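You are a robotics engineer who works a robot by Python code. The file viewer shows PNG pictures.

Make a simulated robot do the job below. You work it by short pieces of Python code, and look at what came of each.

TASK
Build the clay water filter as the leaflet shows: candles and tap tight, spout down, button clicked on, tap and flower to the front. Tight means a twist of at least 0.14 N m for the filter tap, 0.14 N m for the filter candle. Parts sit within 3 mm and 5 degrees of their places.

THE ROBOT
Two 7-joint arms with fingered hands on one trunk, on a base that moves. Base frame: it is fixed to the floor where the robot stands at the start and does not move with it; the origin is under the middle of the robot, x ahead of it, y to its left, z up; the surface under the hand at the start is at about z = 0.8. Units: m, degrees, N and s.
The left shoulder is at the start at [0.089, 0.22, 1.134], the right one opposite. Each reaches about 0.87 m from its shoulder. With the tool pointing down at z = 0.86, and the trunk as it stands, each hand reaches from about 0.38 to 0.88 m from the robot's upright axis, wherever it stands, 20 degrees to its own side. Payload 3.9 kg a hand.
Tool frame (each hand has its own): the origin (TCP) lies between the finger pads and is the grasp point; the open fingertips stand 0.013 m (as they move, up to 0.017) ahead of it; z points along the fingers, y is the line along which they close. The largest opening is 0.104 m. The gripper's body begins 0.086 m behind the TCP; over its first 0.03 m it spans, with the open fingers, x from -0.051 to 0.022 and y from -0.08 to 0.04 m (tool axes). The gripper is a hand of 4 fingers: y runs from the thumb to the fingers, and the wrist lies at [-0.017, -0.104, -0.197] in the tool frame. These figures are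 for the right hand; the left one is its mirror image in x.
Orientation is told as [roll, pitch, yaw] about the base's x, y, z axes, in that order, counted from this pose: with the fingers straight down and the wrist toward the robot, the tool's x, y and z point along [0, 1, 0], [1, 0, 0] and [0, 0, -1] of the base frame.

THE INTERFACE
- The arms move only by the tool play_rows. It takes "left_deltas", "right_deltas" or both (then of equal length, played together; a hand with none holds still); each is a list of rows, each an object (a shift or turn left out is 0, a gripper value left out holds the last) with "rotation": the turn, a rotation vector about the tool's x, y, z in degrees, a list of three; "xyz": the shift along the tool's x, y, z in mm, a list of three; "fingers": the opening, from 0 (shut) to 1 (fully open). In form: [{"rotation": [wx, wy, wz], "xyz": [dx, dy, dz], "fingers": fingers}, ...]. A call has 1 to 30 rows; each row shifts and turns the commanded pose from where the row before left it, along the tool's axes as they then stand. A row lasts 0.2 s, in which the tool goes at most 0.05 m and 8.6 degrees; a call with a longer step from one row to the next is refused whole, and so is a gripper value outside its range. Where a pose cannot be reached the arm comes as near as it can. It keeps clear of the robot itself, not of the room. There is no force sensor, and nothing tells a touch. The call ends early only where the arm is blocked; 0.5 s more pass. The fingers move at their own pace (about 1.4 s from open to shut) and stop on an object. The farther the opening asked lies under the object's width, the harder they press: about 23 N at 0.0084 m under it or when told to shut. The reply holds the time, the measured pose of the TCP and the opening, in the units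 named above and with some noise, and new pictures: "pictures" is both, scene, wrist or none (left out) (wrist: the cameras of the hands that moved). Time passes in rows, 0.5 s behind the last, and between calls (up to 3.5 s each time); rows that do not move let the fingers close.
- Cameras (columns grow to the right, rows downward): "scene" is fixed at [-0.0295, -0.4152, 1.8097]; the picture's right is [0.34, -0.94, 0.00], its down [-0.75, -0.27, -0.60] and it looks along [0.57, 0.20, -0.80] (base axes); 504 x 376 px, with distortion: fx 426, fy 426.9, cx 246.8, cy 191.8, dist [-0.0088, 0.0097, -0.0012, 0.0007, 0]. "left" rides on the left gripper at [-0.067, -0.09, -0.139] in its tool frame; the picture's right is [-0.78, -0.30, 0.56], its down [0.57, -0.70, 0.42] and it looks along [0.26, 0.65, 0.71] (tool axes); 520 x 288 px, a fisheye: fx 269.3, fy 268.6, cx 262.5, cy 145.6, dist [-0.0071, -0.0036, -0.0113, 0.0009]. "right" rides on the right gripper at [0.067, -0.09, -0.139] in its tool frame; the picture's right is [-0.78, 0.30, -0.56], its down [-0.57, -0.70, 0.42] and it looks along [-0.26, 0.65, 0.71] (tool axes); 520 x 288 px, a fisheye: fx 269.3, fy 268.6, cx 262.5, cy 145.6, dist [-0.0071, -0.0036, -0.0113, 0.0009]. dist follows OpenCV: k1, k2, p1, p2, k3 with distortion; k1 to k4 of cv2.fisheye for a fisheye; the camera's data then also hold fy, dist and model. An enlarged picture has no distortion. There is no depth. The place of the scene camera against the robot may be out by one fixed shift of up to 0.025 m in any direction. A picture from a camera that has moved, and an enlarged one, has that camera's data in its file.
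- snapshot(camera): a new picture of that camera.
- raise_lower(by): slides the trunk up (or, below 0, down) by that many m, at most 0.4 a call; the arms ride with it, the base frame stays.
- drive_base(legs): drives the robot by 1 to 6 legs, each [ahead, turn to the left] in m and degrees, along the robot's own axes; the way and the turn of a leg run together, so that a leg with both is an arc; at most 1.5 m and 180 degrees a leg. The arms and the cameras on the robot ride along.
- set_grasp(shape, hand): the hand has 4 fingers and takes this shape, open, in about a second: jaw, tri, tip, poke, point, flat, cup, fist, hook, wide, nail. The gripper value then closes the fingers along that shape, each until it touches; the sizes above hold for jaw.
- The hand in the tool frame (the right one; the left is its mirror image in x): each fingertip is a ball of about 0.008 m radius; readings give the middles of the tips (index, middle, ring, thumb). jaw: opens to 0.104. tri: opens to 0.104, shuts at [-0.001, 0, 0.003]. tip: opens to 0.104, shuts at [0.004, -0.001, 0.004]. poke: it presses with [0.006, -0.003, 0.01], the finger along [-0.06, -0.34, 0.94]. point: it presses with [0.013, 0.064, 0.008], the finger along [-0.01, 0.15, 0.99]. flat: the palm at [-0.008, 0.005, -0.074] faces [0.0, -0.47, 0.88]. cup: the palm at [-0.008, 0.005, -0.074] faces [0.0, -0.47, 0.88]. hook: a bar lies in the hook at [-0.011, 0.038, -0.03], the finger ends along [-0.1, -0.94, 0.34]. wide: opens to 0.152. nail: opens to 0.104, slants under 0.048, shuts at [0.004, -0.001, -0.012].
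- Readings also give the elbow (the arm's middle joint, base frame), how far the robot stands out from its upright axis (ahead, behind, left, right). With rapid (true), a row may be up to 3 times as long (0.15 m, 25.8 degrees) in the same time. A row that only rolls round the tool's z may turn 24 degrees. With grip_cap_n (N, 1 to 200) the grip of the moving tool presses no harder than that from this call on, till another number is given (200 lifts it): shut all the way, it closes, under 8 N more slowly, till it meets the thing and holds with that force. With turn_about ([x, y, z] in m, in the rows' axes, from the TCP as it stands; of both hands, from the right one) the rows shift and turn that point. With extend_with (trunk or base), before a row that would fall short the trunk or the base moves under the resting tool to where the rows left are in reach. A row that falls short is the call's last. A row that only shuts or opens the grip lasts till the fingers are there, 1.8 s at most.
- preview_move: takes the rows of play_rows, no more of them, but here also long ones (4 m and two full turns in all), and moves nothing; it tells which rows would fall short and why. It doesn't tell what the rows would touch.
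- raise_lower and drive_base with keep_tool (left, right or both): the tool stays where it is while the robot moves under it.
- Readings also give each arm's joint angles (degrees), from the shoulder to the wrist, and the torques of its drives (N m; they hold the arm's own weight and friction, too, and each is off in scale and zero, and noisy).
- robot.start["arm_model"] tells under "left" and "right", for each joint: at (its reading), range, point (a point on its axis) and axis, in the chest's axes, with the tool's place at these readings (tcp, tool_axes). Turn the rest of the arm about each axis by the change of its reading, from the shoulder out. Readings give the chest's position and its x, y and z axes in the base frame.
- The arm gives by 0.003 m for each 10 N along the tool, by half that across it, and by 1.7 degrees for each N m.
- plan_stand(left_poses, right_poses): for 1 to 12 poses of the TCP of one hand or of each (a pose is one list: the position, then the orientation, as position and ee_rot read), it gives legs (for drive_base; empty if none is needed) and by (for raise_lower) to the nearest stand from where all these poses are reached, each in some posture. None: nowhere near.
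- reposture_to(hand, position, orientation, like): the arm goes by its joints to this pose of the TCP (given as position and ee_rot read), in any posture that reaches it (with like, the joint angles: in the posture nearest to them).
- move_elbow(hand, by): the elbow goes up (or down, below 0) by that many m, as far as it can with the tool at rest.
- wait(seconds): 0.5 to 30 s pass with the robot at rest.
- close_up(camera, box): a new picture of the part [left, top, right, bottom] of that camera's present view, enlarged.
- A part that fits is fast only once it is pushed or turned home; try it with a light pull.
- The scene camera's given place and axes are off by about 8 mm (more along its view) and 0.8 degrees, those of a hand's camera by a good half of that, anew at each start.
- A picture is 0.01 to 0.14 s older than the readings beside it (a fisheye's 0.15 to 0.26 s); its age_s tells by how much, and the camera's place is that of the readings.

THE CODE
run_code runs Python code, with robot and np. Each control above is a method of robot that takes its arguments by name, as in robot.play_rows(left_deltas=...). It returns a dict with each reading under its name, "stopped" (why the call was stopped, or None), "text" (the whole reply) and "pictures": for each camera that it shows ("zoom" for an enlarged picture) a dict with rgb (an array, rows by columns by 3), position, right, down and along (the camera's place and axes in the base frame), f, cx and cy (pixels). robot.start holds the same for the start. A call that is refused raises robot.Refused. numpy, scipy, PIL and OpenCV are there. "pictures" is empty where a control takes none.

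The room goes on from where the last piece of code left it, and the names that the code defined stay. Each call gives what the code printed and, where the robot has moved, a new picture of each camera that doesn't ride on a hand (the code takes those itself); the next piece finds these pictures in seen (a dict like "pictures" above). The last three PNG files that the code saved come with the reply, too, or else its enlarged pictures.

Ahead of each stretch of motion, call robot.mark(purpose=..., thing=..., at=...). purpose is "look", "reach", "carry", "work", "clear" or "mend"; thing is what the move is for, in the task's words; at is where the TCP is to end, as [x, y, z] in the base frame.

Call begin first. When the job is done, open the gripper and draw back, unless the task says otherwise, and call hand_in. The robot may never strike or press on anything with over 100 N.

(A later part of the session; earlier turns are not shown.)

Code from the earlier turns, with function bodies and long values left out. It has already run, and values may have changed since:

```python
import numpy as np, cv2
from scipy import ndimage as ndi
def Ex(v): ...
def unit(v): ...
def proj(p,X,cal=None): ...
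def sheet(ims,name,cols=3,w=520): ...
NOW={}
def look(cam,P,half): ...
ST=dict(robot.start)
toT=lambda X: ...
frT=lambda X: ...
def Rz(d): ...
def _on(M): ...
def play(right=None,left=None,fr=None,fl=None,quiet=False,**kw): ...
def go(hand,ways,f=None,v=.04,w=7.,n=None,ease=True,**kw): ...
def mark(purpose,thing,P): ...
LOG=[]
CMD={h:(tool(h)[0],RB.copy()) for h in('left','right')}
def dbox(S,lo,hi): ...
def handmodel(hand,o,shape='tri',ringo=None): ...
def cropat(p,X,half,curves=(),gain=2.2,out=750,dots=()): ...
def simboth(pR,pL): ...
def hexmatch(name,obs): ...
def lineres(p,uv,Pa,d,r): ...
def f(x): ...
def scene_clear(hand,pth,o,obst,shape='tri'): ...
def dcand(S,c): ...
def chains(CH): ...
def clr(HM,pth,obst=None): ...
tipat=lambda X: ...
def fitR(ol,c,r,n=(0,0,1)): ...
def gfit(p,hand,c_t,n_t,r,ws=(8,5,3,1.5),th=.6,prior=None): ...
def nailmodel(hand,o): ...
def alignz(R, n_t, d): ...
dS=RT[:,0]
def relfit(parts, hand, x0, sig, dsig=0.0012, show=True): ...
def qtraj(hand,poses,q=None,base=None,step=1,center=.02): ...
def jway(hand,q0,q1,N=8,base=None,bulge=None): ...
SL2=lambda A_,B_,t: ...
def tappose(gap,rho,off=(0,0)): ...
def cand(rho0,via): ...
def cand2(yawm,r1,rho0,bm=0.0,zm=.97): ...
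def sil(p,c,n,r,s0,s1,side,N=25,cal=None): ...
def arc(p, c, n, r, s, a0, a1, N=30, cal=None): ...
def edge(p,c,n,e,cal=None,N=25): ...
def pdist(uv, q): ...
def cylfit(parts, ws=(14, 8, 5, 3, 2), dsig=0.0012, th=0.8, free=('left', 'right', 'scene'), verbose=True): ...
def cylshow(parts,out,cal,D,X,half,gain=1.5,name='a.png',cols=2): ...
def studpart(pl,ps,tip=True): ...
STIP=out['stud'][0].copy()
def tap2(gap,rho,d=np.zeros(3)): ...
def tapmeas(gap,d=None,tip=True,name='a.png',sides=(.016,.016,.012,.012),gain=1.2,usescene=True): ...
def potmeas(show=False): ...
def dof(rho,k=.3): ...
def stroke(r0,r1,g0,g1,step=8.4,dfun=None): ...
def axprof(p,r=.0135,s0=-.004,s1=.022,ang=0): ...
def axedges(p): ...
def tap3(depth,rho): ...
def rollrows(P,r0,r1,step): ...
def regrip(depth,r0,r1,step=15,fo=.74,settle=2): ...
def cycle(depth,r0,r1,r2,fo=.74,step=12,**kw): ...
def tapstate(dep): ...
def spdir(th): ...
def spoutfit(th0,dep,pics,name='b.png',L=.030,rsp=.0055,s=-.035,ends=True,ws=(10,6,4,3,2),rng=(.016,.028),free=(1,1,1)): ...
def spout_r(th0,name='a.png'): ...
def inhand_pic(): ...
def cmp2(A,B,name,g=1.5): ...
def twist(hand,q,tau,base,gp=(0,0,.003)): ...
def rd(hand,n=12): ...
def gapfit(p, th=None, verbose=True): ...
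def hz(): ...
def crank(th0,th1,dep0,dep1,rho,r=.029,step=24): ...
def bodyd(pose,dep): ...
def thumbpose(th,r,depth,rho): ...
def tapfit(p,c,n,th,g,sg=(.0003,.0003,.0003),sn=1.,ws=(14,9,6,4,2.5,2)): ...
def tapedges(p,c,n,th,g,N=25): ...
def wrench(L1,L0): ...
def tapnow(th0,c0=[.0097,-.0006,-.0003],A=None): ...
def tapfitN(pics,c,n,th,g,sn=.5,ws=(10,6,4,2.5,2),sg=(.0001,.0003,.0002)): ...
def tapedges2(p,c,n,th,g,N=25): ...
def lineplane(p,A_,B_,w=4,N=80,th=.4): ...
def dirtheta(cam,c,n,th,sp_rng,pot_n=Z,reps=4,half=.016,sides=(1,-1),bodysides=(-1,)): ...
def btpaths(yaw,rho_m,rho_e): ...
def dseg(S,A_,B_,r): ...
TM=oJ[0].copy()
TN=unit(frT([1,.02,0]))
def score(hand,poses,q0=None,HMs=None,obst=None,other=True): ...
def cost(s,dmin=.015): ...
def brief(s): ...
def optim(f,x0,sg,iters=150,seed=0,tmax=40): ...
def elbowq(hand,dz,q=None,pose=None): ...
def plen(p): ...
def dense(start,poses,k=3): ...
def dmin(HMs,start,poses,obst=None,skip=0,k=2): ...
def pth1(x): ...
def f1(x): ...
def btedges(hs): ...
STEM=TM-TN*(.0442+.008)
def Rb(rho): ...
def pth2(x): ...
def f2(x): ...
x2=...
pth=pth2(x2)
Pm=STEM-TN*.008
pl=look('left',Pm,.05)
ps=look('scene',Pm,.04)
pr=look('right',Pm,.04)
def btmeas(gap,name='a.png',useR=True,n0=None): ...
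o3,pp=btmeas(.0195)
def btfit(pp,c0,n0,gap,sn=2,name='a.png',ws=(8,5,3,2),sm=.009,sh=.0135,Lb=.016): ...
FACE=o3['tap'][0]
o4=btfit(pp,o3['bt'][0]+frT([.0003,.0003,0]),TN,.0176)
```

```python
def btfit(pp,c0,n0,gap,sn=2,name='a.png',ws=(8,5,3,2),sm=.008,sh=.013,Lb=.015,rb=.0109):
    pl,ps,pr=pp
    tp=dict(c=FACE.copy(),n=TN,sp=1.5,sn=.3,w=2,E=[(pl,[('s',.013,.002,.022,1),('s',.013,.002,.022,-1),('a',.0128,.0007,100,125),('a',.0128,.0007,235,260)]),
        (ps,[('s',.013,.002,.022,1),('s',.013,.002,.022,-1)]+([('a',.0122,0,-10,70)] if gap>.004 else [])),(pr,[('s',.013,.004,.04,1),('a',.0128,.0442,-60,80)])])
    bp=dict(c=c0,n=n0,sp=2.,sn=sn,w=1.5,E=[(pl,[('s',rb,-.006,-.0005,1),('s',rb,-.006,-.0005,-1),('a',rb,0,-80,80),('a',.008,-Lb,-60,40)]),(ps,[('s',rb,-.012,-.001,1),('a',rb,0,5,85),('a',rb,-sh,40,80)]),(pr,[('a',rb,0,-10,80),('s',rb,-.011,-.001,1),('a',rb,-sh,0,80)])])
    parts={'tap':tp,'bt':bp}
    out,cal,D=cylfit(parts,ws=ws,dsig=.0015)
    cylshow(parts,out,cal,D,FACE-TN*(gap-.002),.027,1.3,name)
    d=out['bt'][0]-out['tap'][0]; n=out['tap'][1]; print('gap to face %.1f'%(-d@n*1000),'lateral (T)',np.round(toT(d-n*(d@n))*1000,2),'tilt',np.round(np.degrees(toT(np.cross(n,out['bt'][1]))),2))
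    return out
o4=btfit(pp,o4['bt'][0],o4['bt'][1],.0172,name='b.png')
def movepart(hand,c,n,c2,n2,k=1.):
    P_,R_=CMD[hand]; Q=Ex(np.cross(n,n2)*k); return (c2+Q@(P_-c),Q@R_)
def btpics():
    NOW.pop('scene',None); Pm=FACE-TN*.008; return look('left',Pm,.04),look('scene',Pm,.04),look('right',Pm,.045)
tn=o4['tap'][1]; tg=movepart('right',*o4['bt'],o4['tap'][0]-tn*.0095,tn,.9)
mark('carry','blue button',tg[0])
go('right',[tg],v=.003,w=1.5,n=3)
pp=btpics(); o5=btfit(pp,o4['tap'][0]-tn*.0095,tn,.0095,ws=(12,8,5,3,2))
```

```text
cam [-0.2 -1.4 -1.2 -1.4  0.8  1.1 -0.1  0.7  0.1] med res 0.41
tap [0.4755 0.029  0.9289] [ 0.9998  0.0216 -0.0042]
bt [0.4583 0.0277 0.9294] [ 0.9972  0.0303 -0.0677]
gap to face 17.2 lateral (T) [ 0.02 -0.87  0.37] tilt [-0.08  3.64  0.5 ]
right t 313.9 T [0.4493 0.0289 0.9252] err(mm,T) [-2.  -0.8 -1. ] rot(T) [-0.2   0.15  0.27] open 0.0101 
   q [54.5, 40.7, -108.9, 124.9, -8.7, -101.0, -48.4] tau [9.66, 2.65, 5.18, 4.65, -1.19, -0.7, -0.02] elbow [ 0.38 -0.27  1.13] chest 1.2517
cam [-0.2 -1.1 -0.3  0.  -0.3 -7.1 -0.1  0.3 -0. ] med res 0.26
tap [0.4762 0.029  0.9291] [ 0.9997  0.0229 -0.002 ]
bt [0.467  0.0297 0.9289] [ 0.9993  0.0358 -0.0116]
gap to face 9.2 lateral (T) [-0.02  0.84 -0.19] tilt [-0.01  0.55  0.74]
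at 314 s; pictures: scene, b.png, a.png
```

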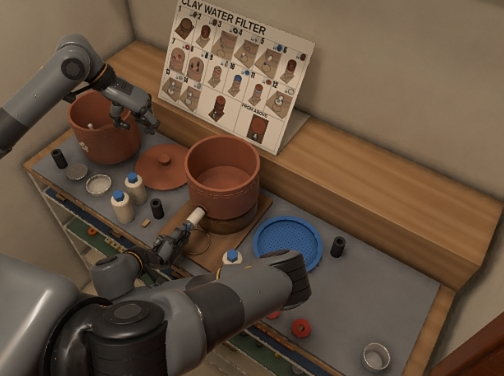

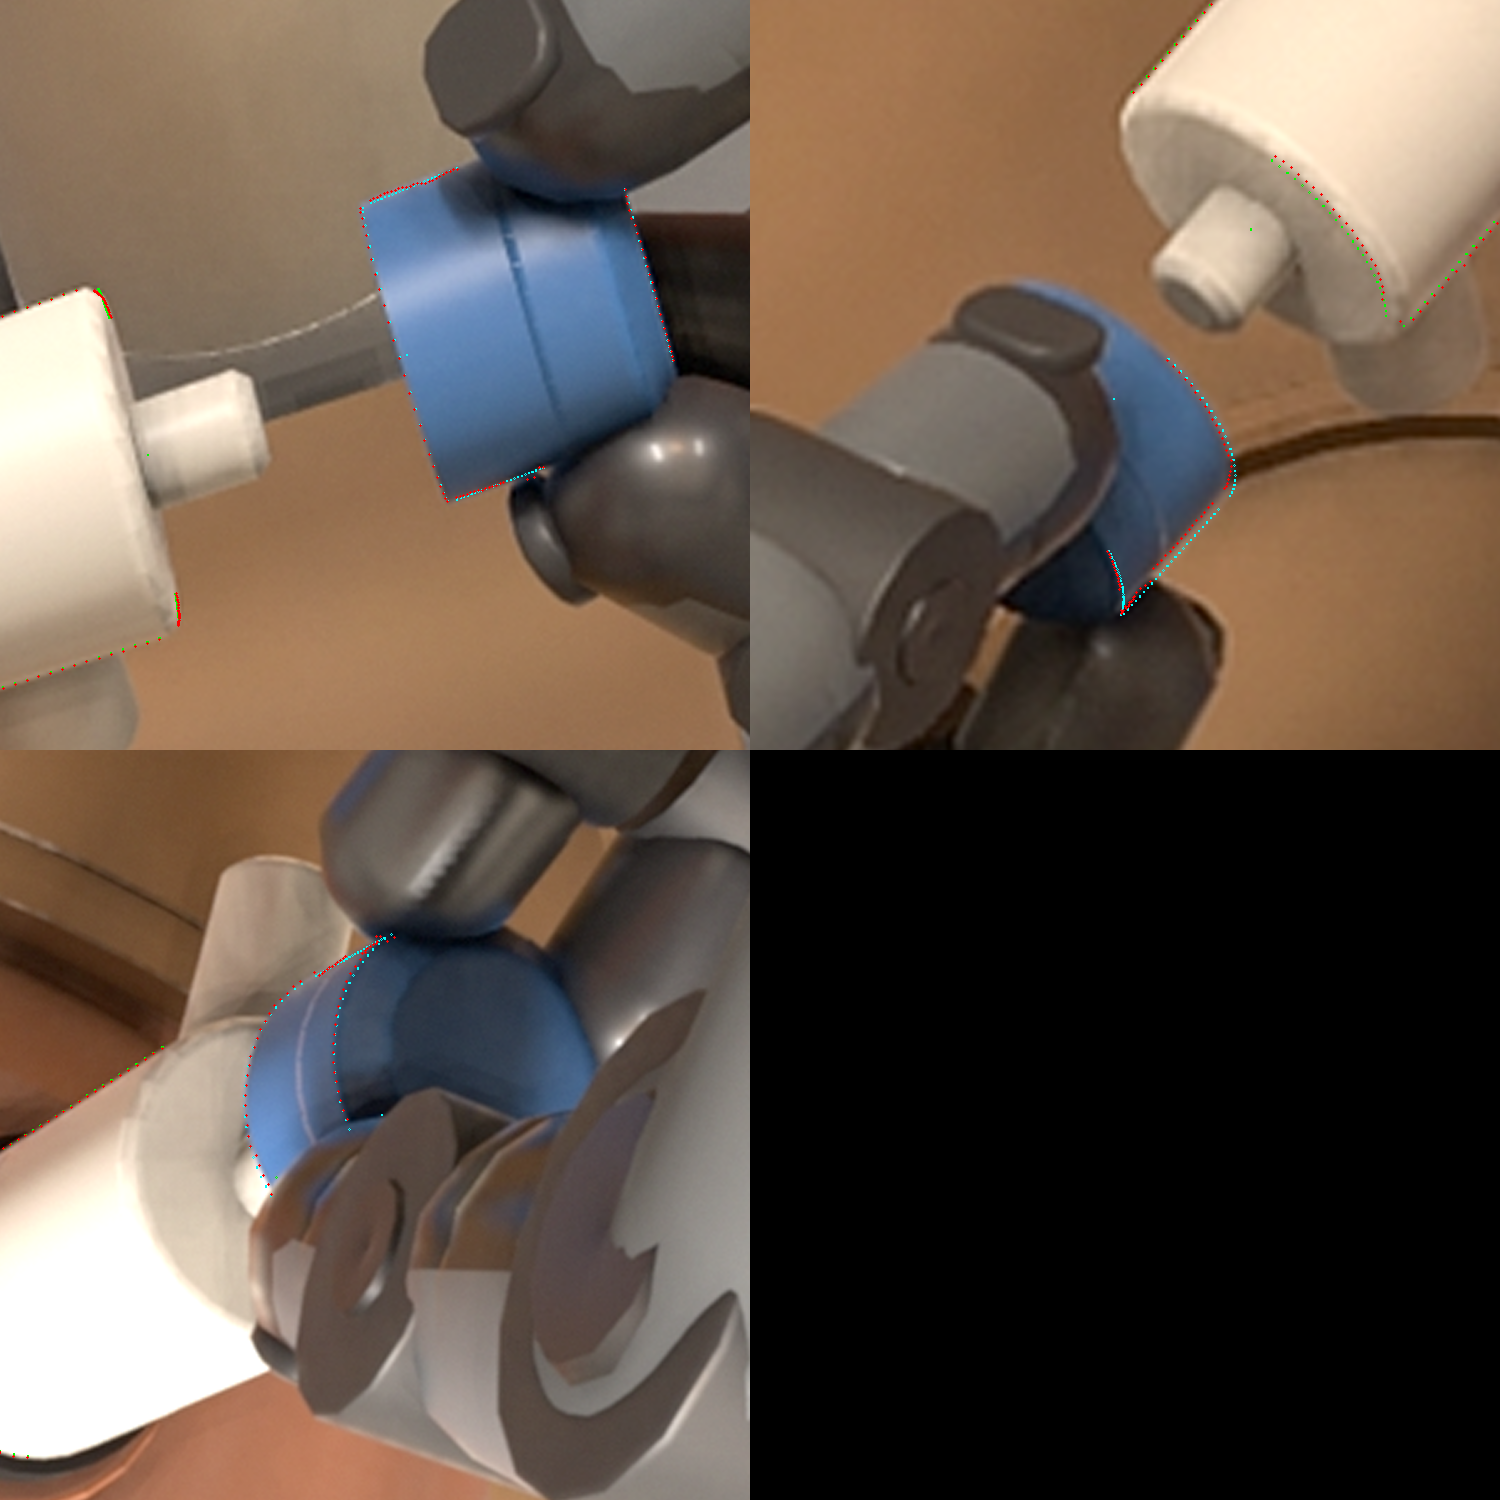

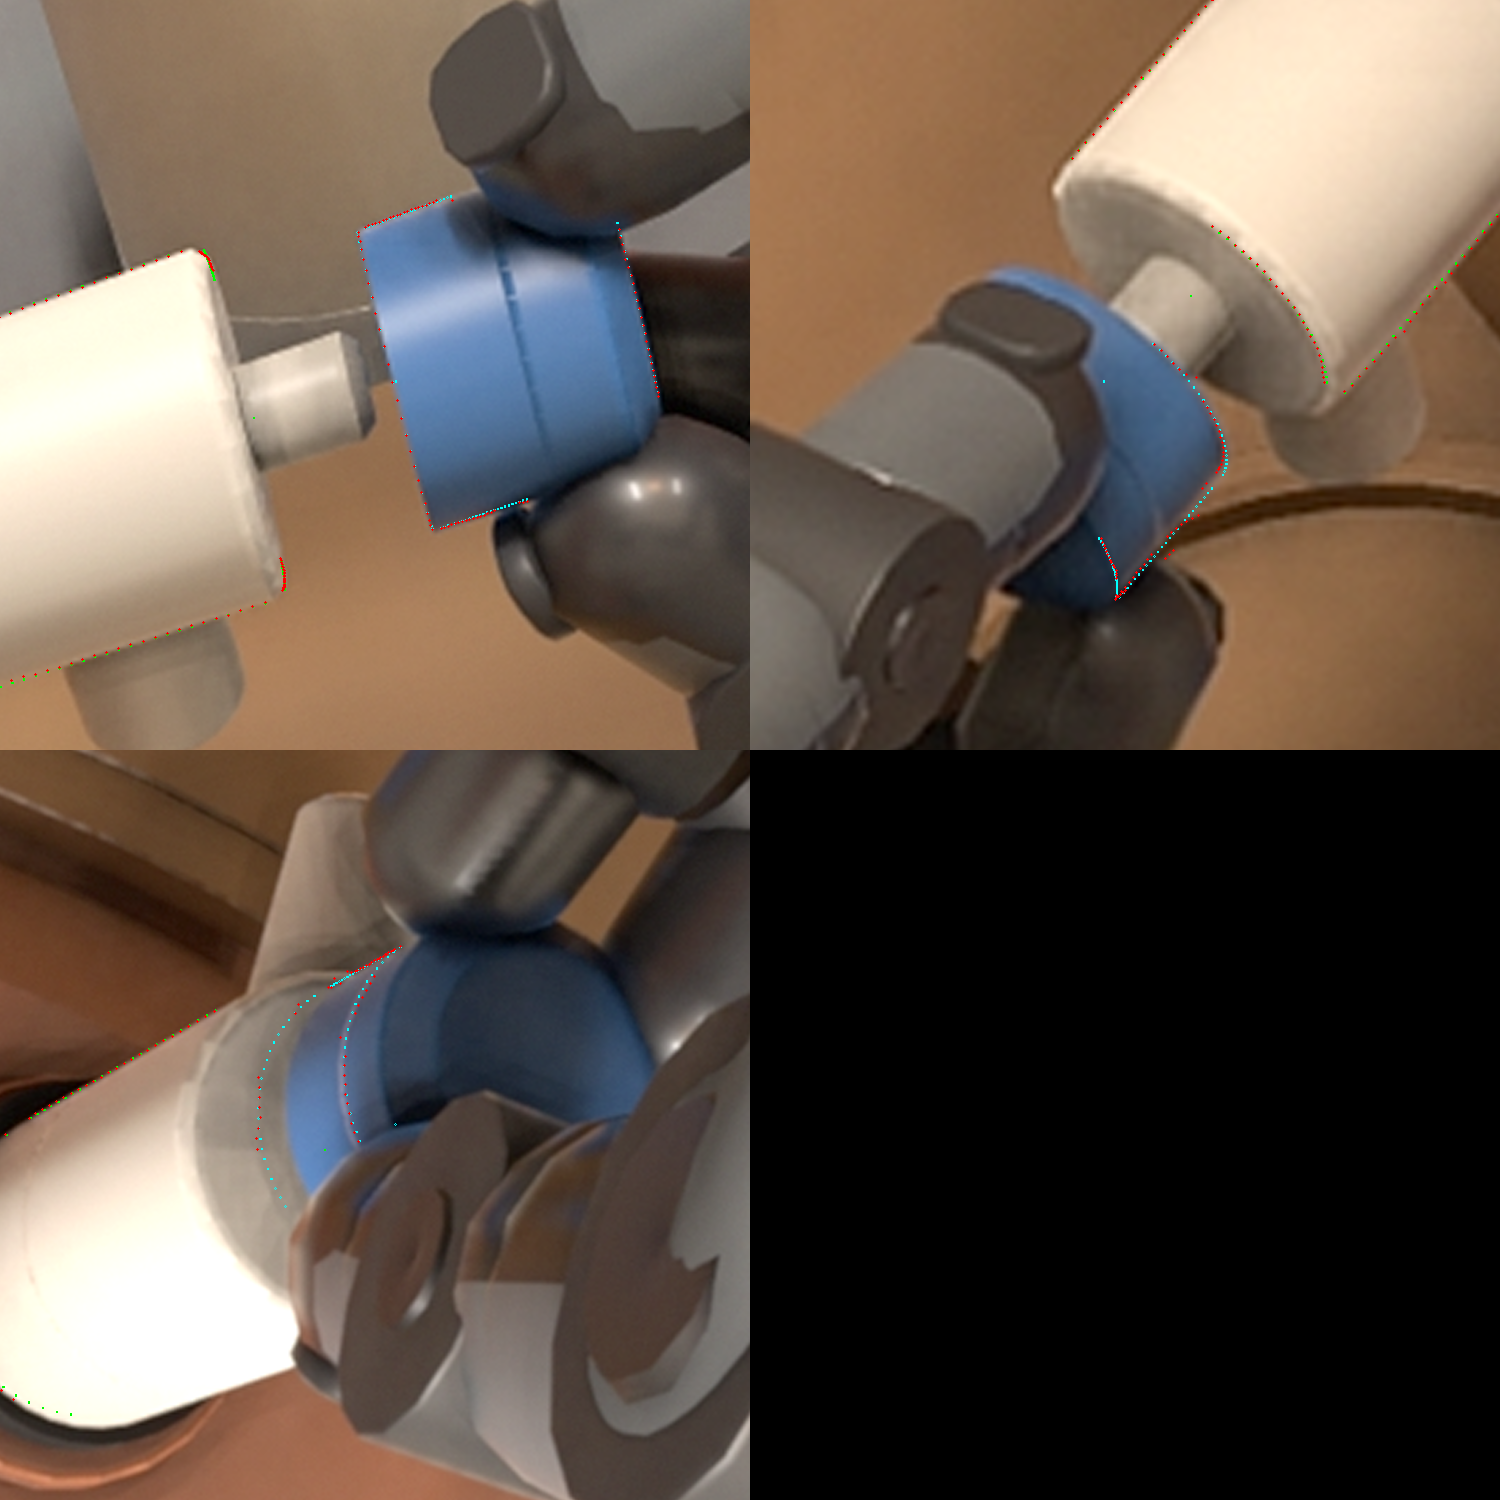

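```python
def btfit2(gap,name='a.png',ws=(12,8,5,3,2),rb=.0109):
    NOW.pop('scene',None); Pm=FACE-TN*.006; pl,ps=look('left',Pm,.04),look('scene',Pm,.04)
    tp=dict(c=FACE.copy(),n=TN,sp=1.5,sn=.3,w=1.5,E=[(pl,[('s',.013,.002,.022,1),('s',.013,.002,.022,-1),('a',.0128,.0007,92,115),('a',.0128,.0007,245,268),('a',.013,.0269,-60,60)]),(ps,[('s',.013,.004,.022,1),('s',.013,.006,.022,-1),('a',.0128,.0442,-60,60)])])
    bp=dict(c=FACE-TN*gap,n=TN,sp=2.,sn=2,w=1.5,E=[(pl,[('s',rb,-.005,-.0005,1),('s',rb,-.005,-.0005,-1),('a',rb,0,-80,80),('a',.008,-.015,-60,40)]),(ps,[('s',rb,-.012,-.001,1),('a',rb,0,5,85),('a',rb,-.013,40,80)])])
    parts={'tap':tp,'bt':bp}
    out,cal,D=cylfit(parts,ws=ws,dsig=.0012,free=('left','scene'))
    cylshow(parts,out,cal,D,FACE-TN*(gap-.002),.027,1.3,name)
    d=out['bt'][0]-out['tap'][0]; n=out['tap'][1]; print('gap to face %.1f'%(-d@n*1000),'lateral (T)',np.round(toT(d-n*(d@n))*1000,2),'tilt',np.round(np.degrees(toT(np.cross(n,out['bt'][1]))),2))
    return out
FACE=o5['tap'][0]; TN=unit(frT([1,.021,0]))
tg=(CMD['right'][0]+TN*.0067+frT([0,-.0006,.0002]),CMD['right'][1])
mark('work','blue button',tg[0])
go('right',[tg],v=.002,w=1.5,n=4)
o6=btfit2(.003); potmeas(); print(ST['right_fingertips'])
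```

```text
right t 315.2 T [0.4566 0.027  0.926 ] err(mm,T) [-1.4 -2.3 -0.4] rot(T) [-0.22  0.22  0.32] open 0.0101 
   q [54.8, 41.3, -108.5, 124.7, -8.4, -99.9, -48.7] tau [9.64, 1.88, 5.23, 4.84, -1.29, -0.76, -0.01] elbow [ 0.39 -0.27  1.13] chest 1.2517
cam [-0.2 -0.3  0.1  0.   0.2  0. ] med res 0.41
tap [0.4773 0.0317 0.9299] [ 0.9895 -0.0852 -0.1167]
bt [0.4714 0.0296 0.9277] [ 0.9488 -0.2736 -0.1581]
gap to face 5.4 lateral (T) [-0.56 -2.56 -2.84] tilt [ -1.06   2.62 -10.88]
pot [0.6203 0.0331 1.0189] d mm [ 1.   0.7 -1.6] [-0.11  0.09] 0.21
[[0.0085, 0.0128, 0.0054], [-0.011, 0.012, 0.0044], [-0.03, -0.0045, -0.0631], [-0.0003, -0.0156, 0.003]]
at 315 s; pictures: scene, a.png
```

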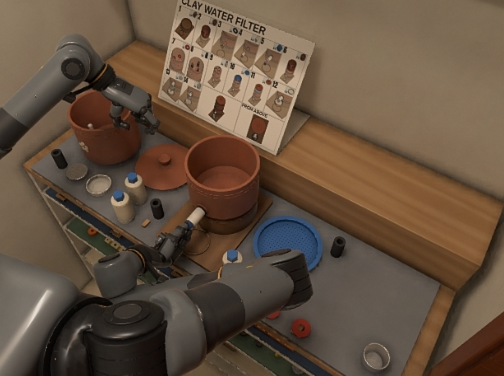

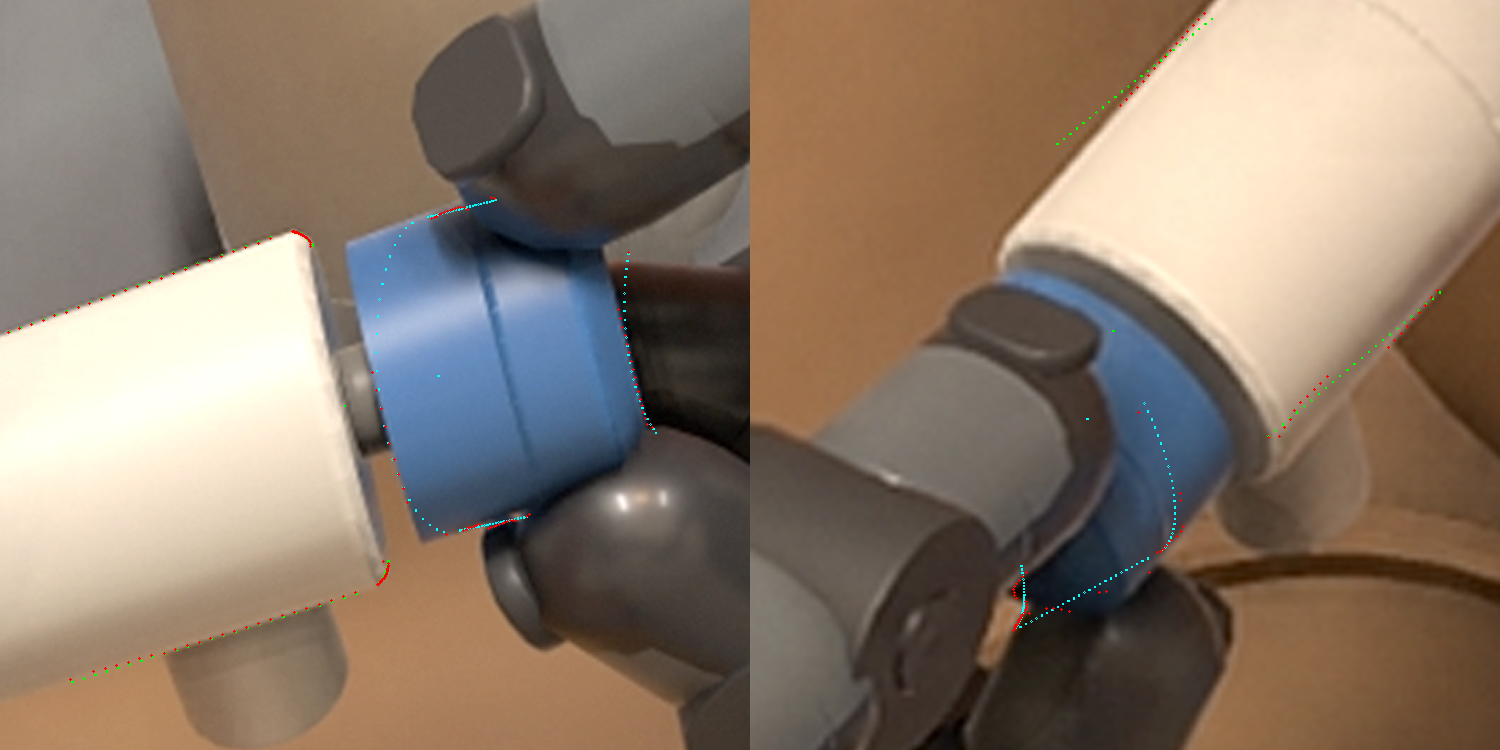

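```python
def btgap(name='a.png'):
    NOW.pop('scene',None); Pm=FACE-TN*.004; pl,ps=look('left',Pm,.035),look('scene',Pm,.04)
    S=np.arange(-.022,.022,.00005); out=[]
    for ang in (-35,35):
        X=np.array([arc(pl,FACE,TN,.011,s,ang-4,ang+4,5) for s in S]); uv=proj(pl,X); I=np.asarray(pl['rgb'],float)
        I=np.stack([ndi.map_coordinates(I[...,i],[uv[...,1],uv[...,0]],order=1).mean(1) for i in range(3)],-1)
        g=np.linalg.norm(ndi.gaussian_filter1d(np.sqrt(I+5),3,axis=0,order=1),axis=1)
        from scipy.signal import find_peaks
        i,_=find_peaks(g,height=.05); out.append([(round(float(S[k]*1000),2),round(float(g[k]),2)) for k in i])
    print(out[0]); print(out[1]); sheet([cropat(pl,Pm,.022,[],1.3),cropat(ps,Pm,.03,[],1.3)],name,2,750)
btgap('b.png')
Pb0=CMD['right']
tg=(Pb0[0]+TN*.0055+frT([0,.0005,0]),Pb0[1])
mark('work','blue button',tg[0])
go('right',[tg],v=.002,w=1.5,n=4,grip_cap_n=16)
btgap(); potmeas(); print(ST['right_fingertips'],wrench(LOG[-1],LOG[-2]))
```

```text
[(-18.25, 0.09), (-17.55, 0.1), (-17.05, 0.2), (-16.6, 0.87), (-14.55, 0.12), (-9.65, 0.15), (-9.1, 0.18), (-1.5, 0.37), (0.05, 0.19), (0.95, 0.75), (1.7, 0.09)]
[(-16.55, 0.05), (-12.9, 0.06), (-11.0, 0.14), (-9.9, 0.06), (-9.0, 0.18), (-7.05, 0.25), (-1.35, 0.37), (0.05, 0.13), (0.85, 0.82), (1.65, 0.13)]
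right t 316.6 T [0.4594 0.0277 0.9275] err(mm,T) [-4.1 -2.2  1.1] rot(T) [-0.16  0.21  0.36] open 0.0102 
   q [55.0, 41.6, -108.3, 124.4, -8.2, -99.2, -48.8] tau [10.62, 4.36, 6.69, 1.92, -1.45, -1.01, 0.0] elbow [ 0.39 -0.27  1.13] chest 1.2517
[(-19.05, 0.05), (-16.65, 0.14), (-15.9, 0.12), (-14.85, 0.84), (-13.5, 0.06), (-12.5, 0.09), (-7.65, 0.11), (-7.1, 0.12), (-0.75, 0.07), (-0.1, 0.05), (0.6, 0.14), (1.1, 1.02), (1.9, 0.08), (2.55, 0.07)]
[(-21.5, 0.07), (-20.5, 0.07), (-19.35, 0.08), (-12.1, 0.05), (-11.6, 0.05), (-11.35, 0.05), (-9.1, 0.21), (-7.6, 0.12), (-7.0, 0.3), (-5.55, 0.12), (0.65, 0.48), (1.1, 1.1), (1.85, 0.11)]
pot [0.6197 0.0318 1.0215] d mm [ 0.5 -0.6  1. ] [-0.05  0.01] 0.32
[[0.0076, 0.0118, 0.004], [-0.011, 0.012, 0.0044], [-0.03, -0.0045, -0.0631], [-0.0003, -0.0156, 0.003]] (array([ 8.4,  0.2, -2.4]), array([ 0.13, -0.35,  0.05]))
at 317 s; pictures: scene, b.png, a.png
```

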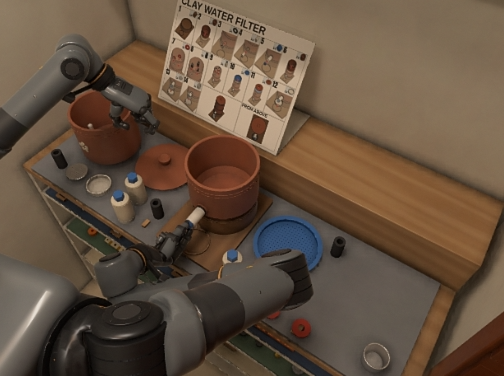

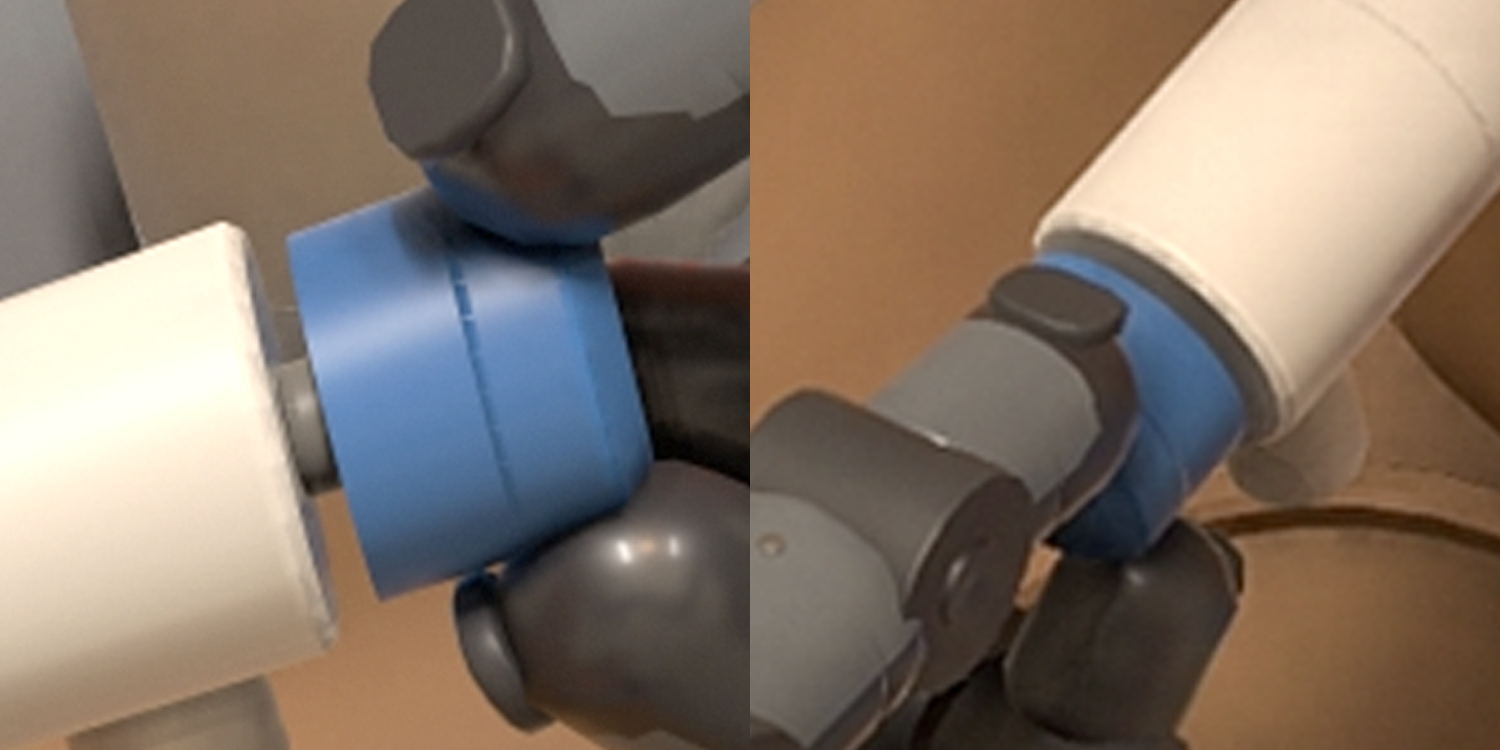

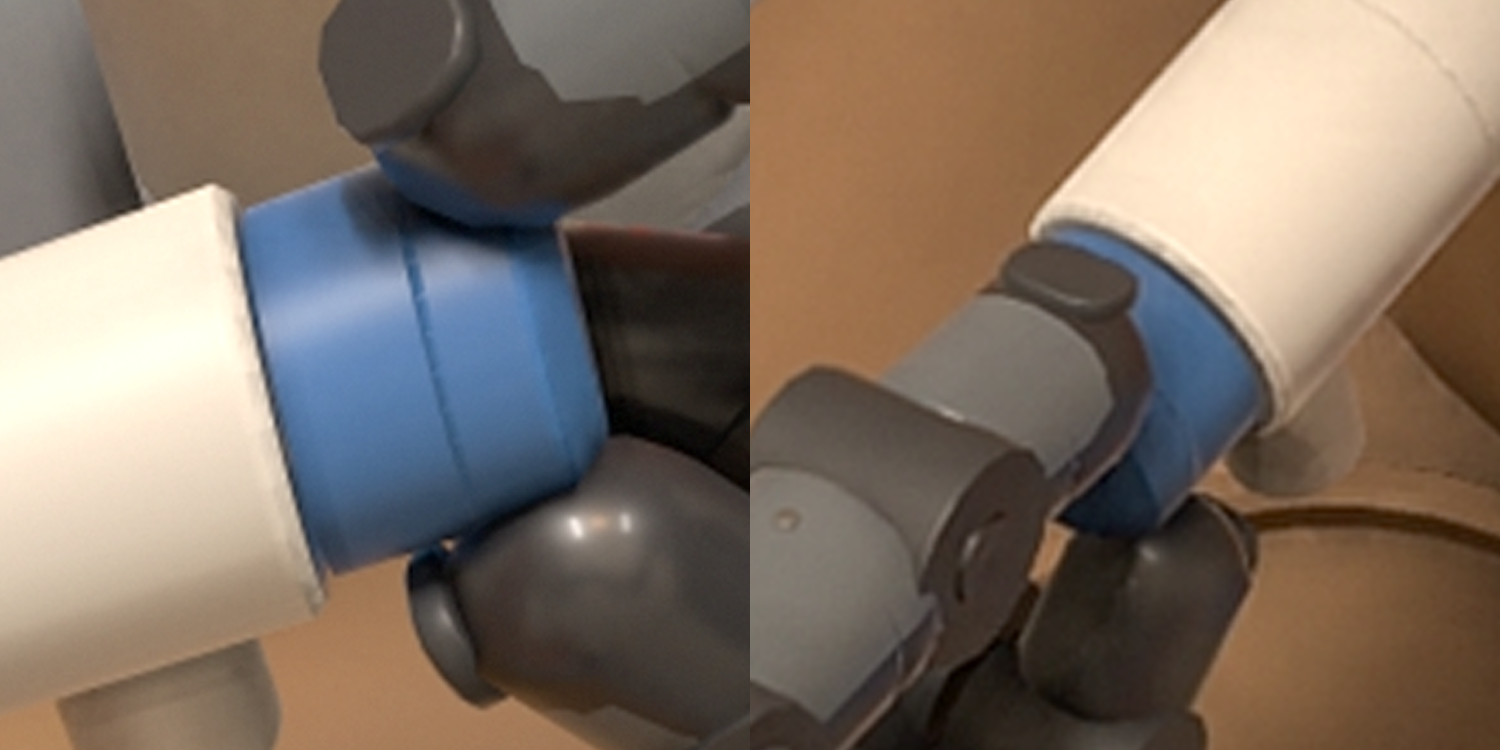

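```python
tg=(CMD['right'][0]+TN*.0035+frT([0,.0008,-.0012]),Pb0[1])
go('right',[tg],v=.002,w=1.5,n=3)
btgap(); potmeas(); print(ST['right_fingertips'],wrench(LOG[-1],LOG[-3]))
```

```text
right t 317.9 T [0.4613 0.0281 0.926 ] err(mm,T) [-5.7 -2.6  0.8] rot(T) [-0.1   0.17  0.36] open 0.0102 
   q [55.1, 41.7, -108.1, 124.1, -8.1, -98.8, -48.9] tau [11.13, 4.42, 6.41, 1.64, -1.33, -1.03, 0.01] elbow [ 0.38 -0.27  1.13] chest 1.2516
[(-21.85, 0.05), (-17.35, 0.06), (-16.75, 0.05), (-13.95, 0.17), (-13.4, 0.14), (-12.8, 0.08), (-12.3, 0.88), (-11.55, 0.06), (-10.75, 0.05), (-9.95, 0.1), (-5.05, 0.13), (-4.5, 0.16), (1.85, 0.07), (3.15, 0.2), (3.7, 1.03), (4.6, 0.1), (5.25, 0.06)]
[(-21.1, 0.15), (-20.0, 0.08), (-19.2, 0.06), (-18.25, 0.07), (-18.0, 0.07), (-8.85, 0.05), (-7.6, 0.1), (-7.1, 0.09), (-6.0, 0.15), (-4.5, 0.26), (-2.85, 0.16), (3.1, 0.5), (3.65, 1.12), (4.45, 0.11)]
pot [0.6217 0.032  1.0215] d mm [ 2.5 -0.4  1.1] [0.05 0.  ] 0.3
[[0.0076, 0.0118, 0.004], [-0.011, 0.012, 0.0044], [-0.03, -0.0045, -0.0631], [-0.0003, -0.0156, 0.003]] (array([ 8.8,  0.6, -3.1]), array([ 0.06, -0.41, -0.07]))
at 318 s; pictures: scene, a.png
```

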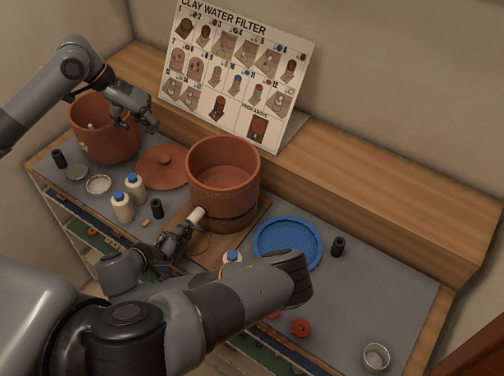

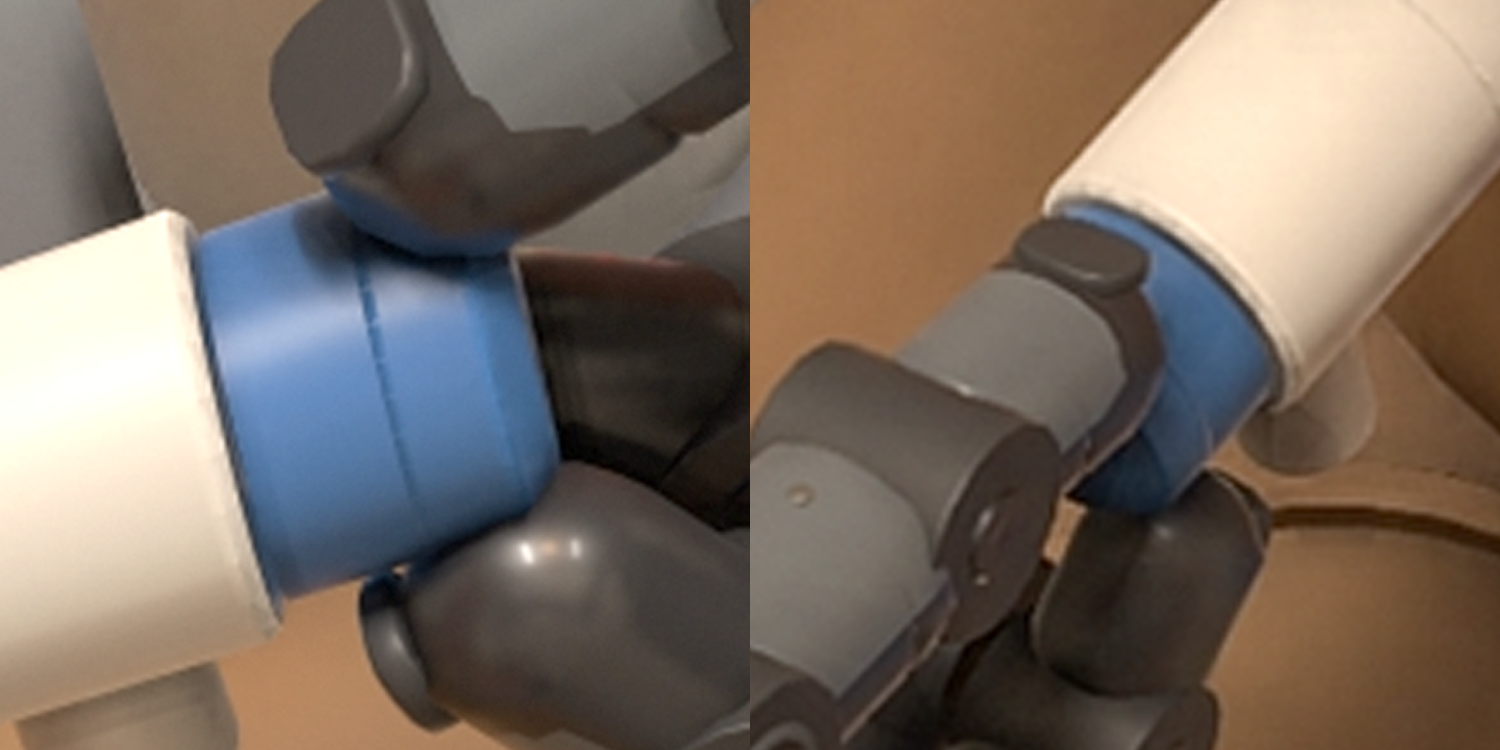

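```python
tg=(CMD['right'][0]-TN*.0062+frT([0,.0045,.0003]),Rz(-1)@Pb0[1])
go('right',[tg],v=.002,w=1.5,n=4)
def tapaxis(name='b.png'):
    NOW.pop('scene',None); Pm=STIP-dS*.012; pl,ps=look('left',Pm,.055),look('scene',Pm,.05)
    parts={'tap':dict(c=TM.copy(),n=TN,sp=3.,sn=1.5,E=[(pl,[('s',.013,-.03,-.001,1),('s',.013,-.03,-.001,-1),('a',.013,0,-85,85)]),(ps,[('s',.013,-.03,-.001,1),('s',.013,-.03,-.001,-1),('a',.013,0,-85,85)])])}
    out,cal,D=cylfit(parts,ws=(18,12,8,5,3,2),free=('left','scene'),dsig=.0007); cylshow(parts,out,cal,D,Pm,.045,1.2,name); return out['tap']
TM,TN=tapaxis(); FACE=TM-TN*.0442
btgap(); potmeas(); print(ST['right_fingertips'],wrench(LOG[-1],LOG[-4]))
```

```text
right t 319.2 T [0.4602 0.0318 0.9267] err(mm,T) [-0.5 -3.3  1.1] rot(T) [-0.21 -0.1   0.09] open 0.0098 
   q [54.7, 39.9, -107.4, 123.1, -7.3, -100.7, -48.7] tau [9.67, 1.15, 5.54, 4.89, -1.3, -0.06, -0.07] elbow [ 0.39 -0.27  1.12] chest 1.2508
cam [-0.2  0.  -7.1  0.   0.2  0. ] med res 0.09
tap [0.5219 0.0317 0.9316] [ 1.      0.0025 -0.0014]
[(-15.35, 0.14), (-14.75, 0.15), (-14.2, 0.13), (-13.7, 0.9), (-11.25, 0.11), (-6.4, 0.13), (-5.85, 0.17), (0.5, 0.06), (1.7, 0.25), (2.3, 1.02), (3.15, 0.09)]
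[(-14.35, 0.06), (-10.8, 0.07), (-8.85, 0.14), (-6.9, 0.15), (-5.9, 0.21), (-5.1, 0.21), (1.65, 0.46), (2.2, 1.1)]
pot [0.6215 0.0325 1.0217] d mm [2.2 0.1 1.2] [0.03 0.09] 0.2
[[0.0076, 0.0118, 0.004], [-0.011, 0.012, 0.0044], [-0.03, -0.0045, -0.0631], [0.0013, -0.0155, 0.0024]] (array([ 1.3,  2.2, -1.1]), array([0.08, 0.2 , 0.13]))
at 320 s; pictures: scene, b.png, a.png
```

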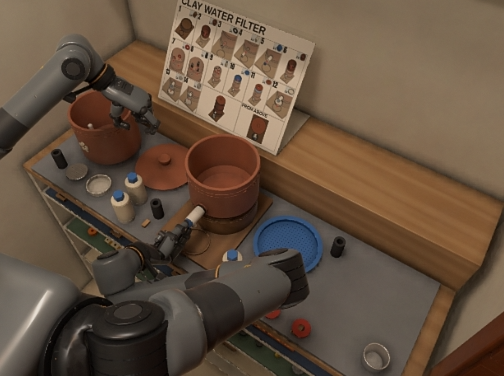

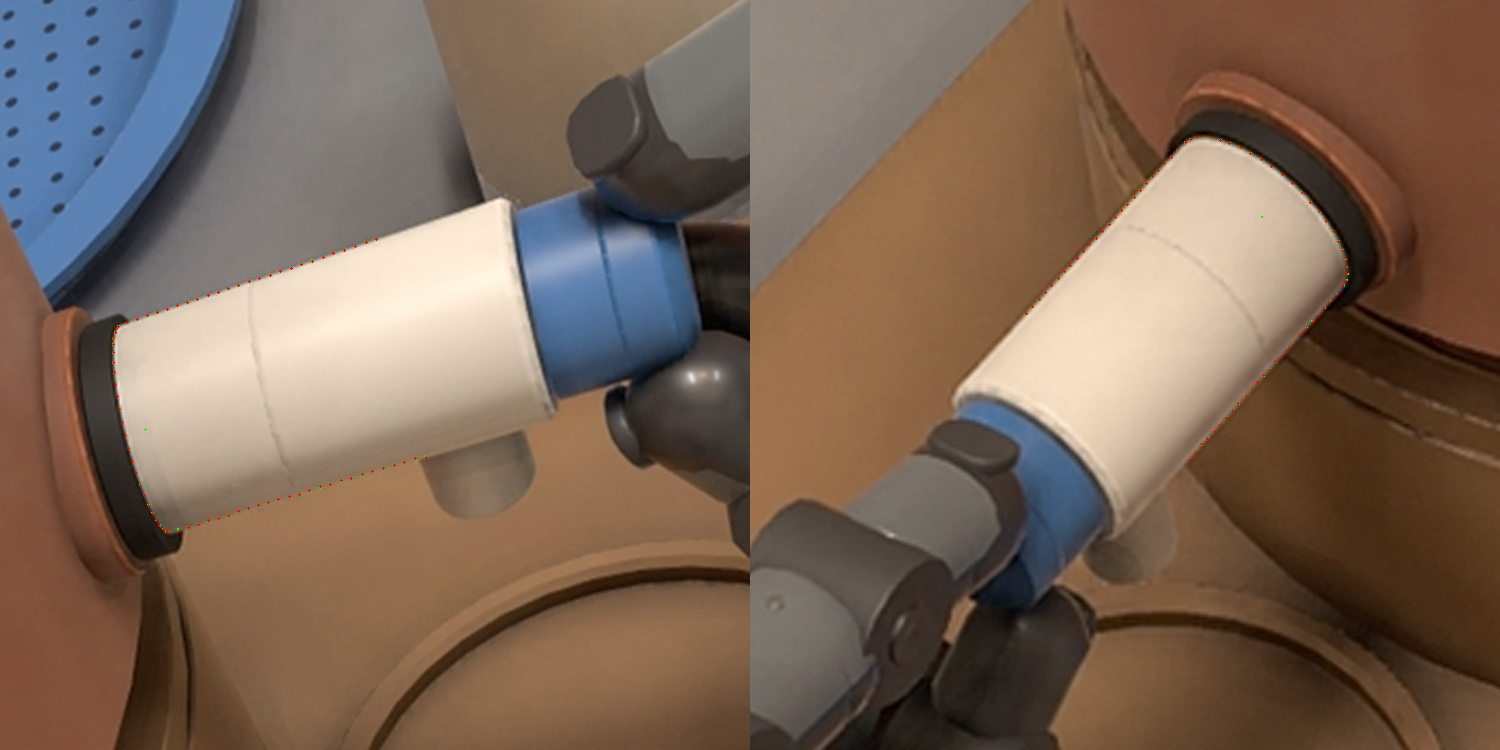

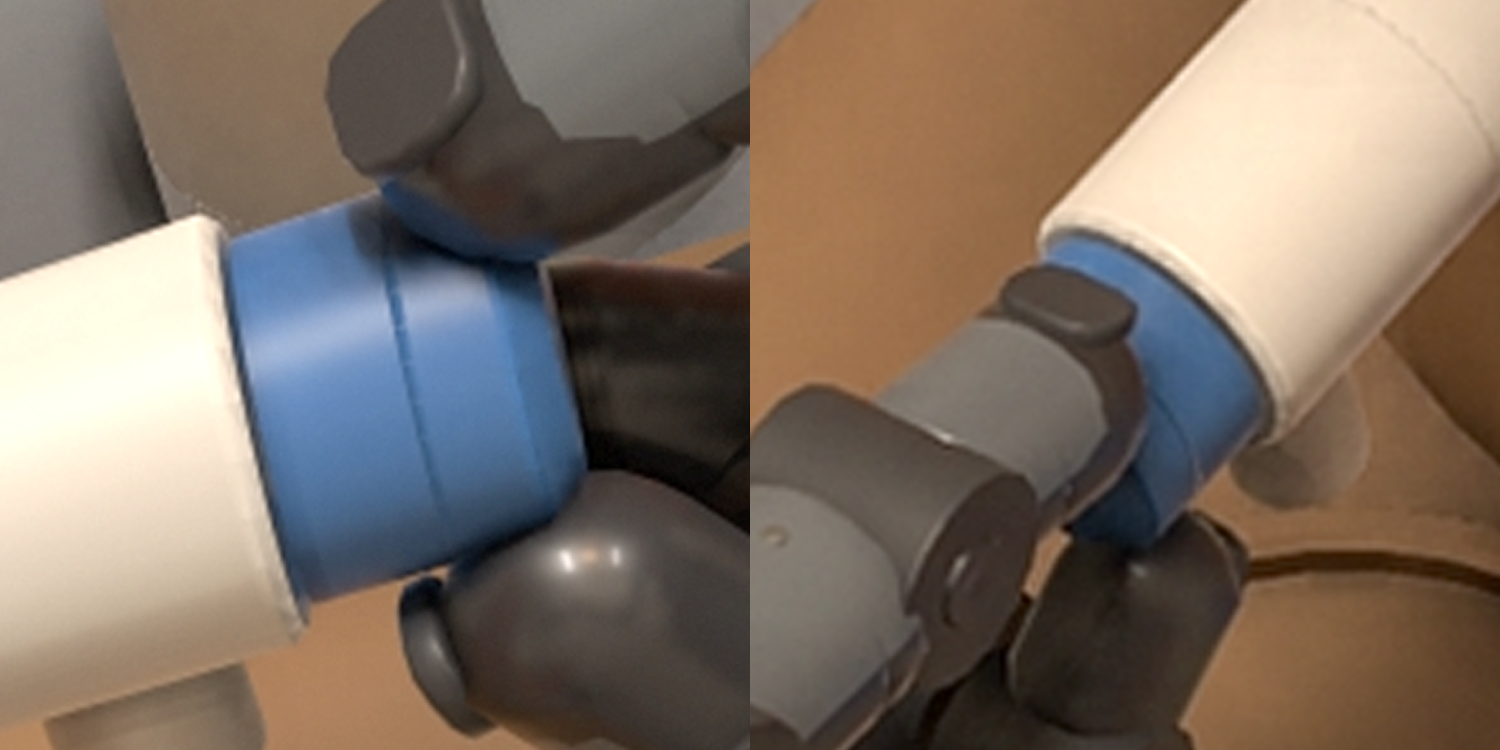

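```python
tg=(CMD['right'][0]-TN*.003+frT([0,.0003,0]),CMD['right'][1])
go('right',[tg],v=.002,w=1.5,n=2)
btgap(); potmeas(); print(ST['right_fingertips'],wrench(LOG[-1],LOG[-5]))
```

```text
right t 320.9 T [0.455  0.0332 0.9258] err(mm,T) [-2.8 -2.3  0.3] rot(T) [-0.14  0.17  0.15] open 0.0073 
   q [54.4, 39.5, -107.5, 123.3, -7.4, -101.2, -48.6] tau [10.78, 2.31, 6.84, 4.39, -1.82, -0.71, -0.14] elbow [ 0.38 -0.26  1.12] chest 1.2508
[(-19.5, 0.09), (-18.85, 0.06), (-15.45, 0.08), (-14.15, 0.06), (-13.65, 0.82), (-11.3, 0.11), (-6.35, 0.14), (-5.85, 0.19), (0.6, 0.06), (1.75, 0.29), (2.35, 1.13), (3.2, 0.07)]
[(-20.0, 0.17), (-19.15, 0.18), (-16.65, 0.08), (-10.25, 0.38), (-6.5, 0.15), (-5.95, 0.19), (1.55, 0.49), (2.2, 1.16), (2.95, 0.1)]
pot [0.6214 0.0327 1.0218] d mm [2.2 0.3 1.3] [0.04 0.1 ] 0.22
[[0.0069, 0.008, 0.0035], [-0.0112, 0.0111, 0.0051], [-0.0303, -0.0053, -0.0629], [0.0014, -0.0095, 0.0019]] (array([3.6, 1.1, 2. ]), array([0.07, 0.24, 0.16]))
at 321 s; pictures: scene, a.png
```

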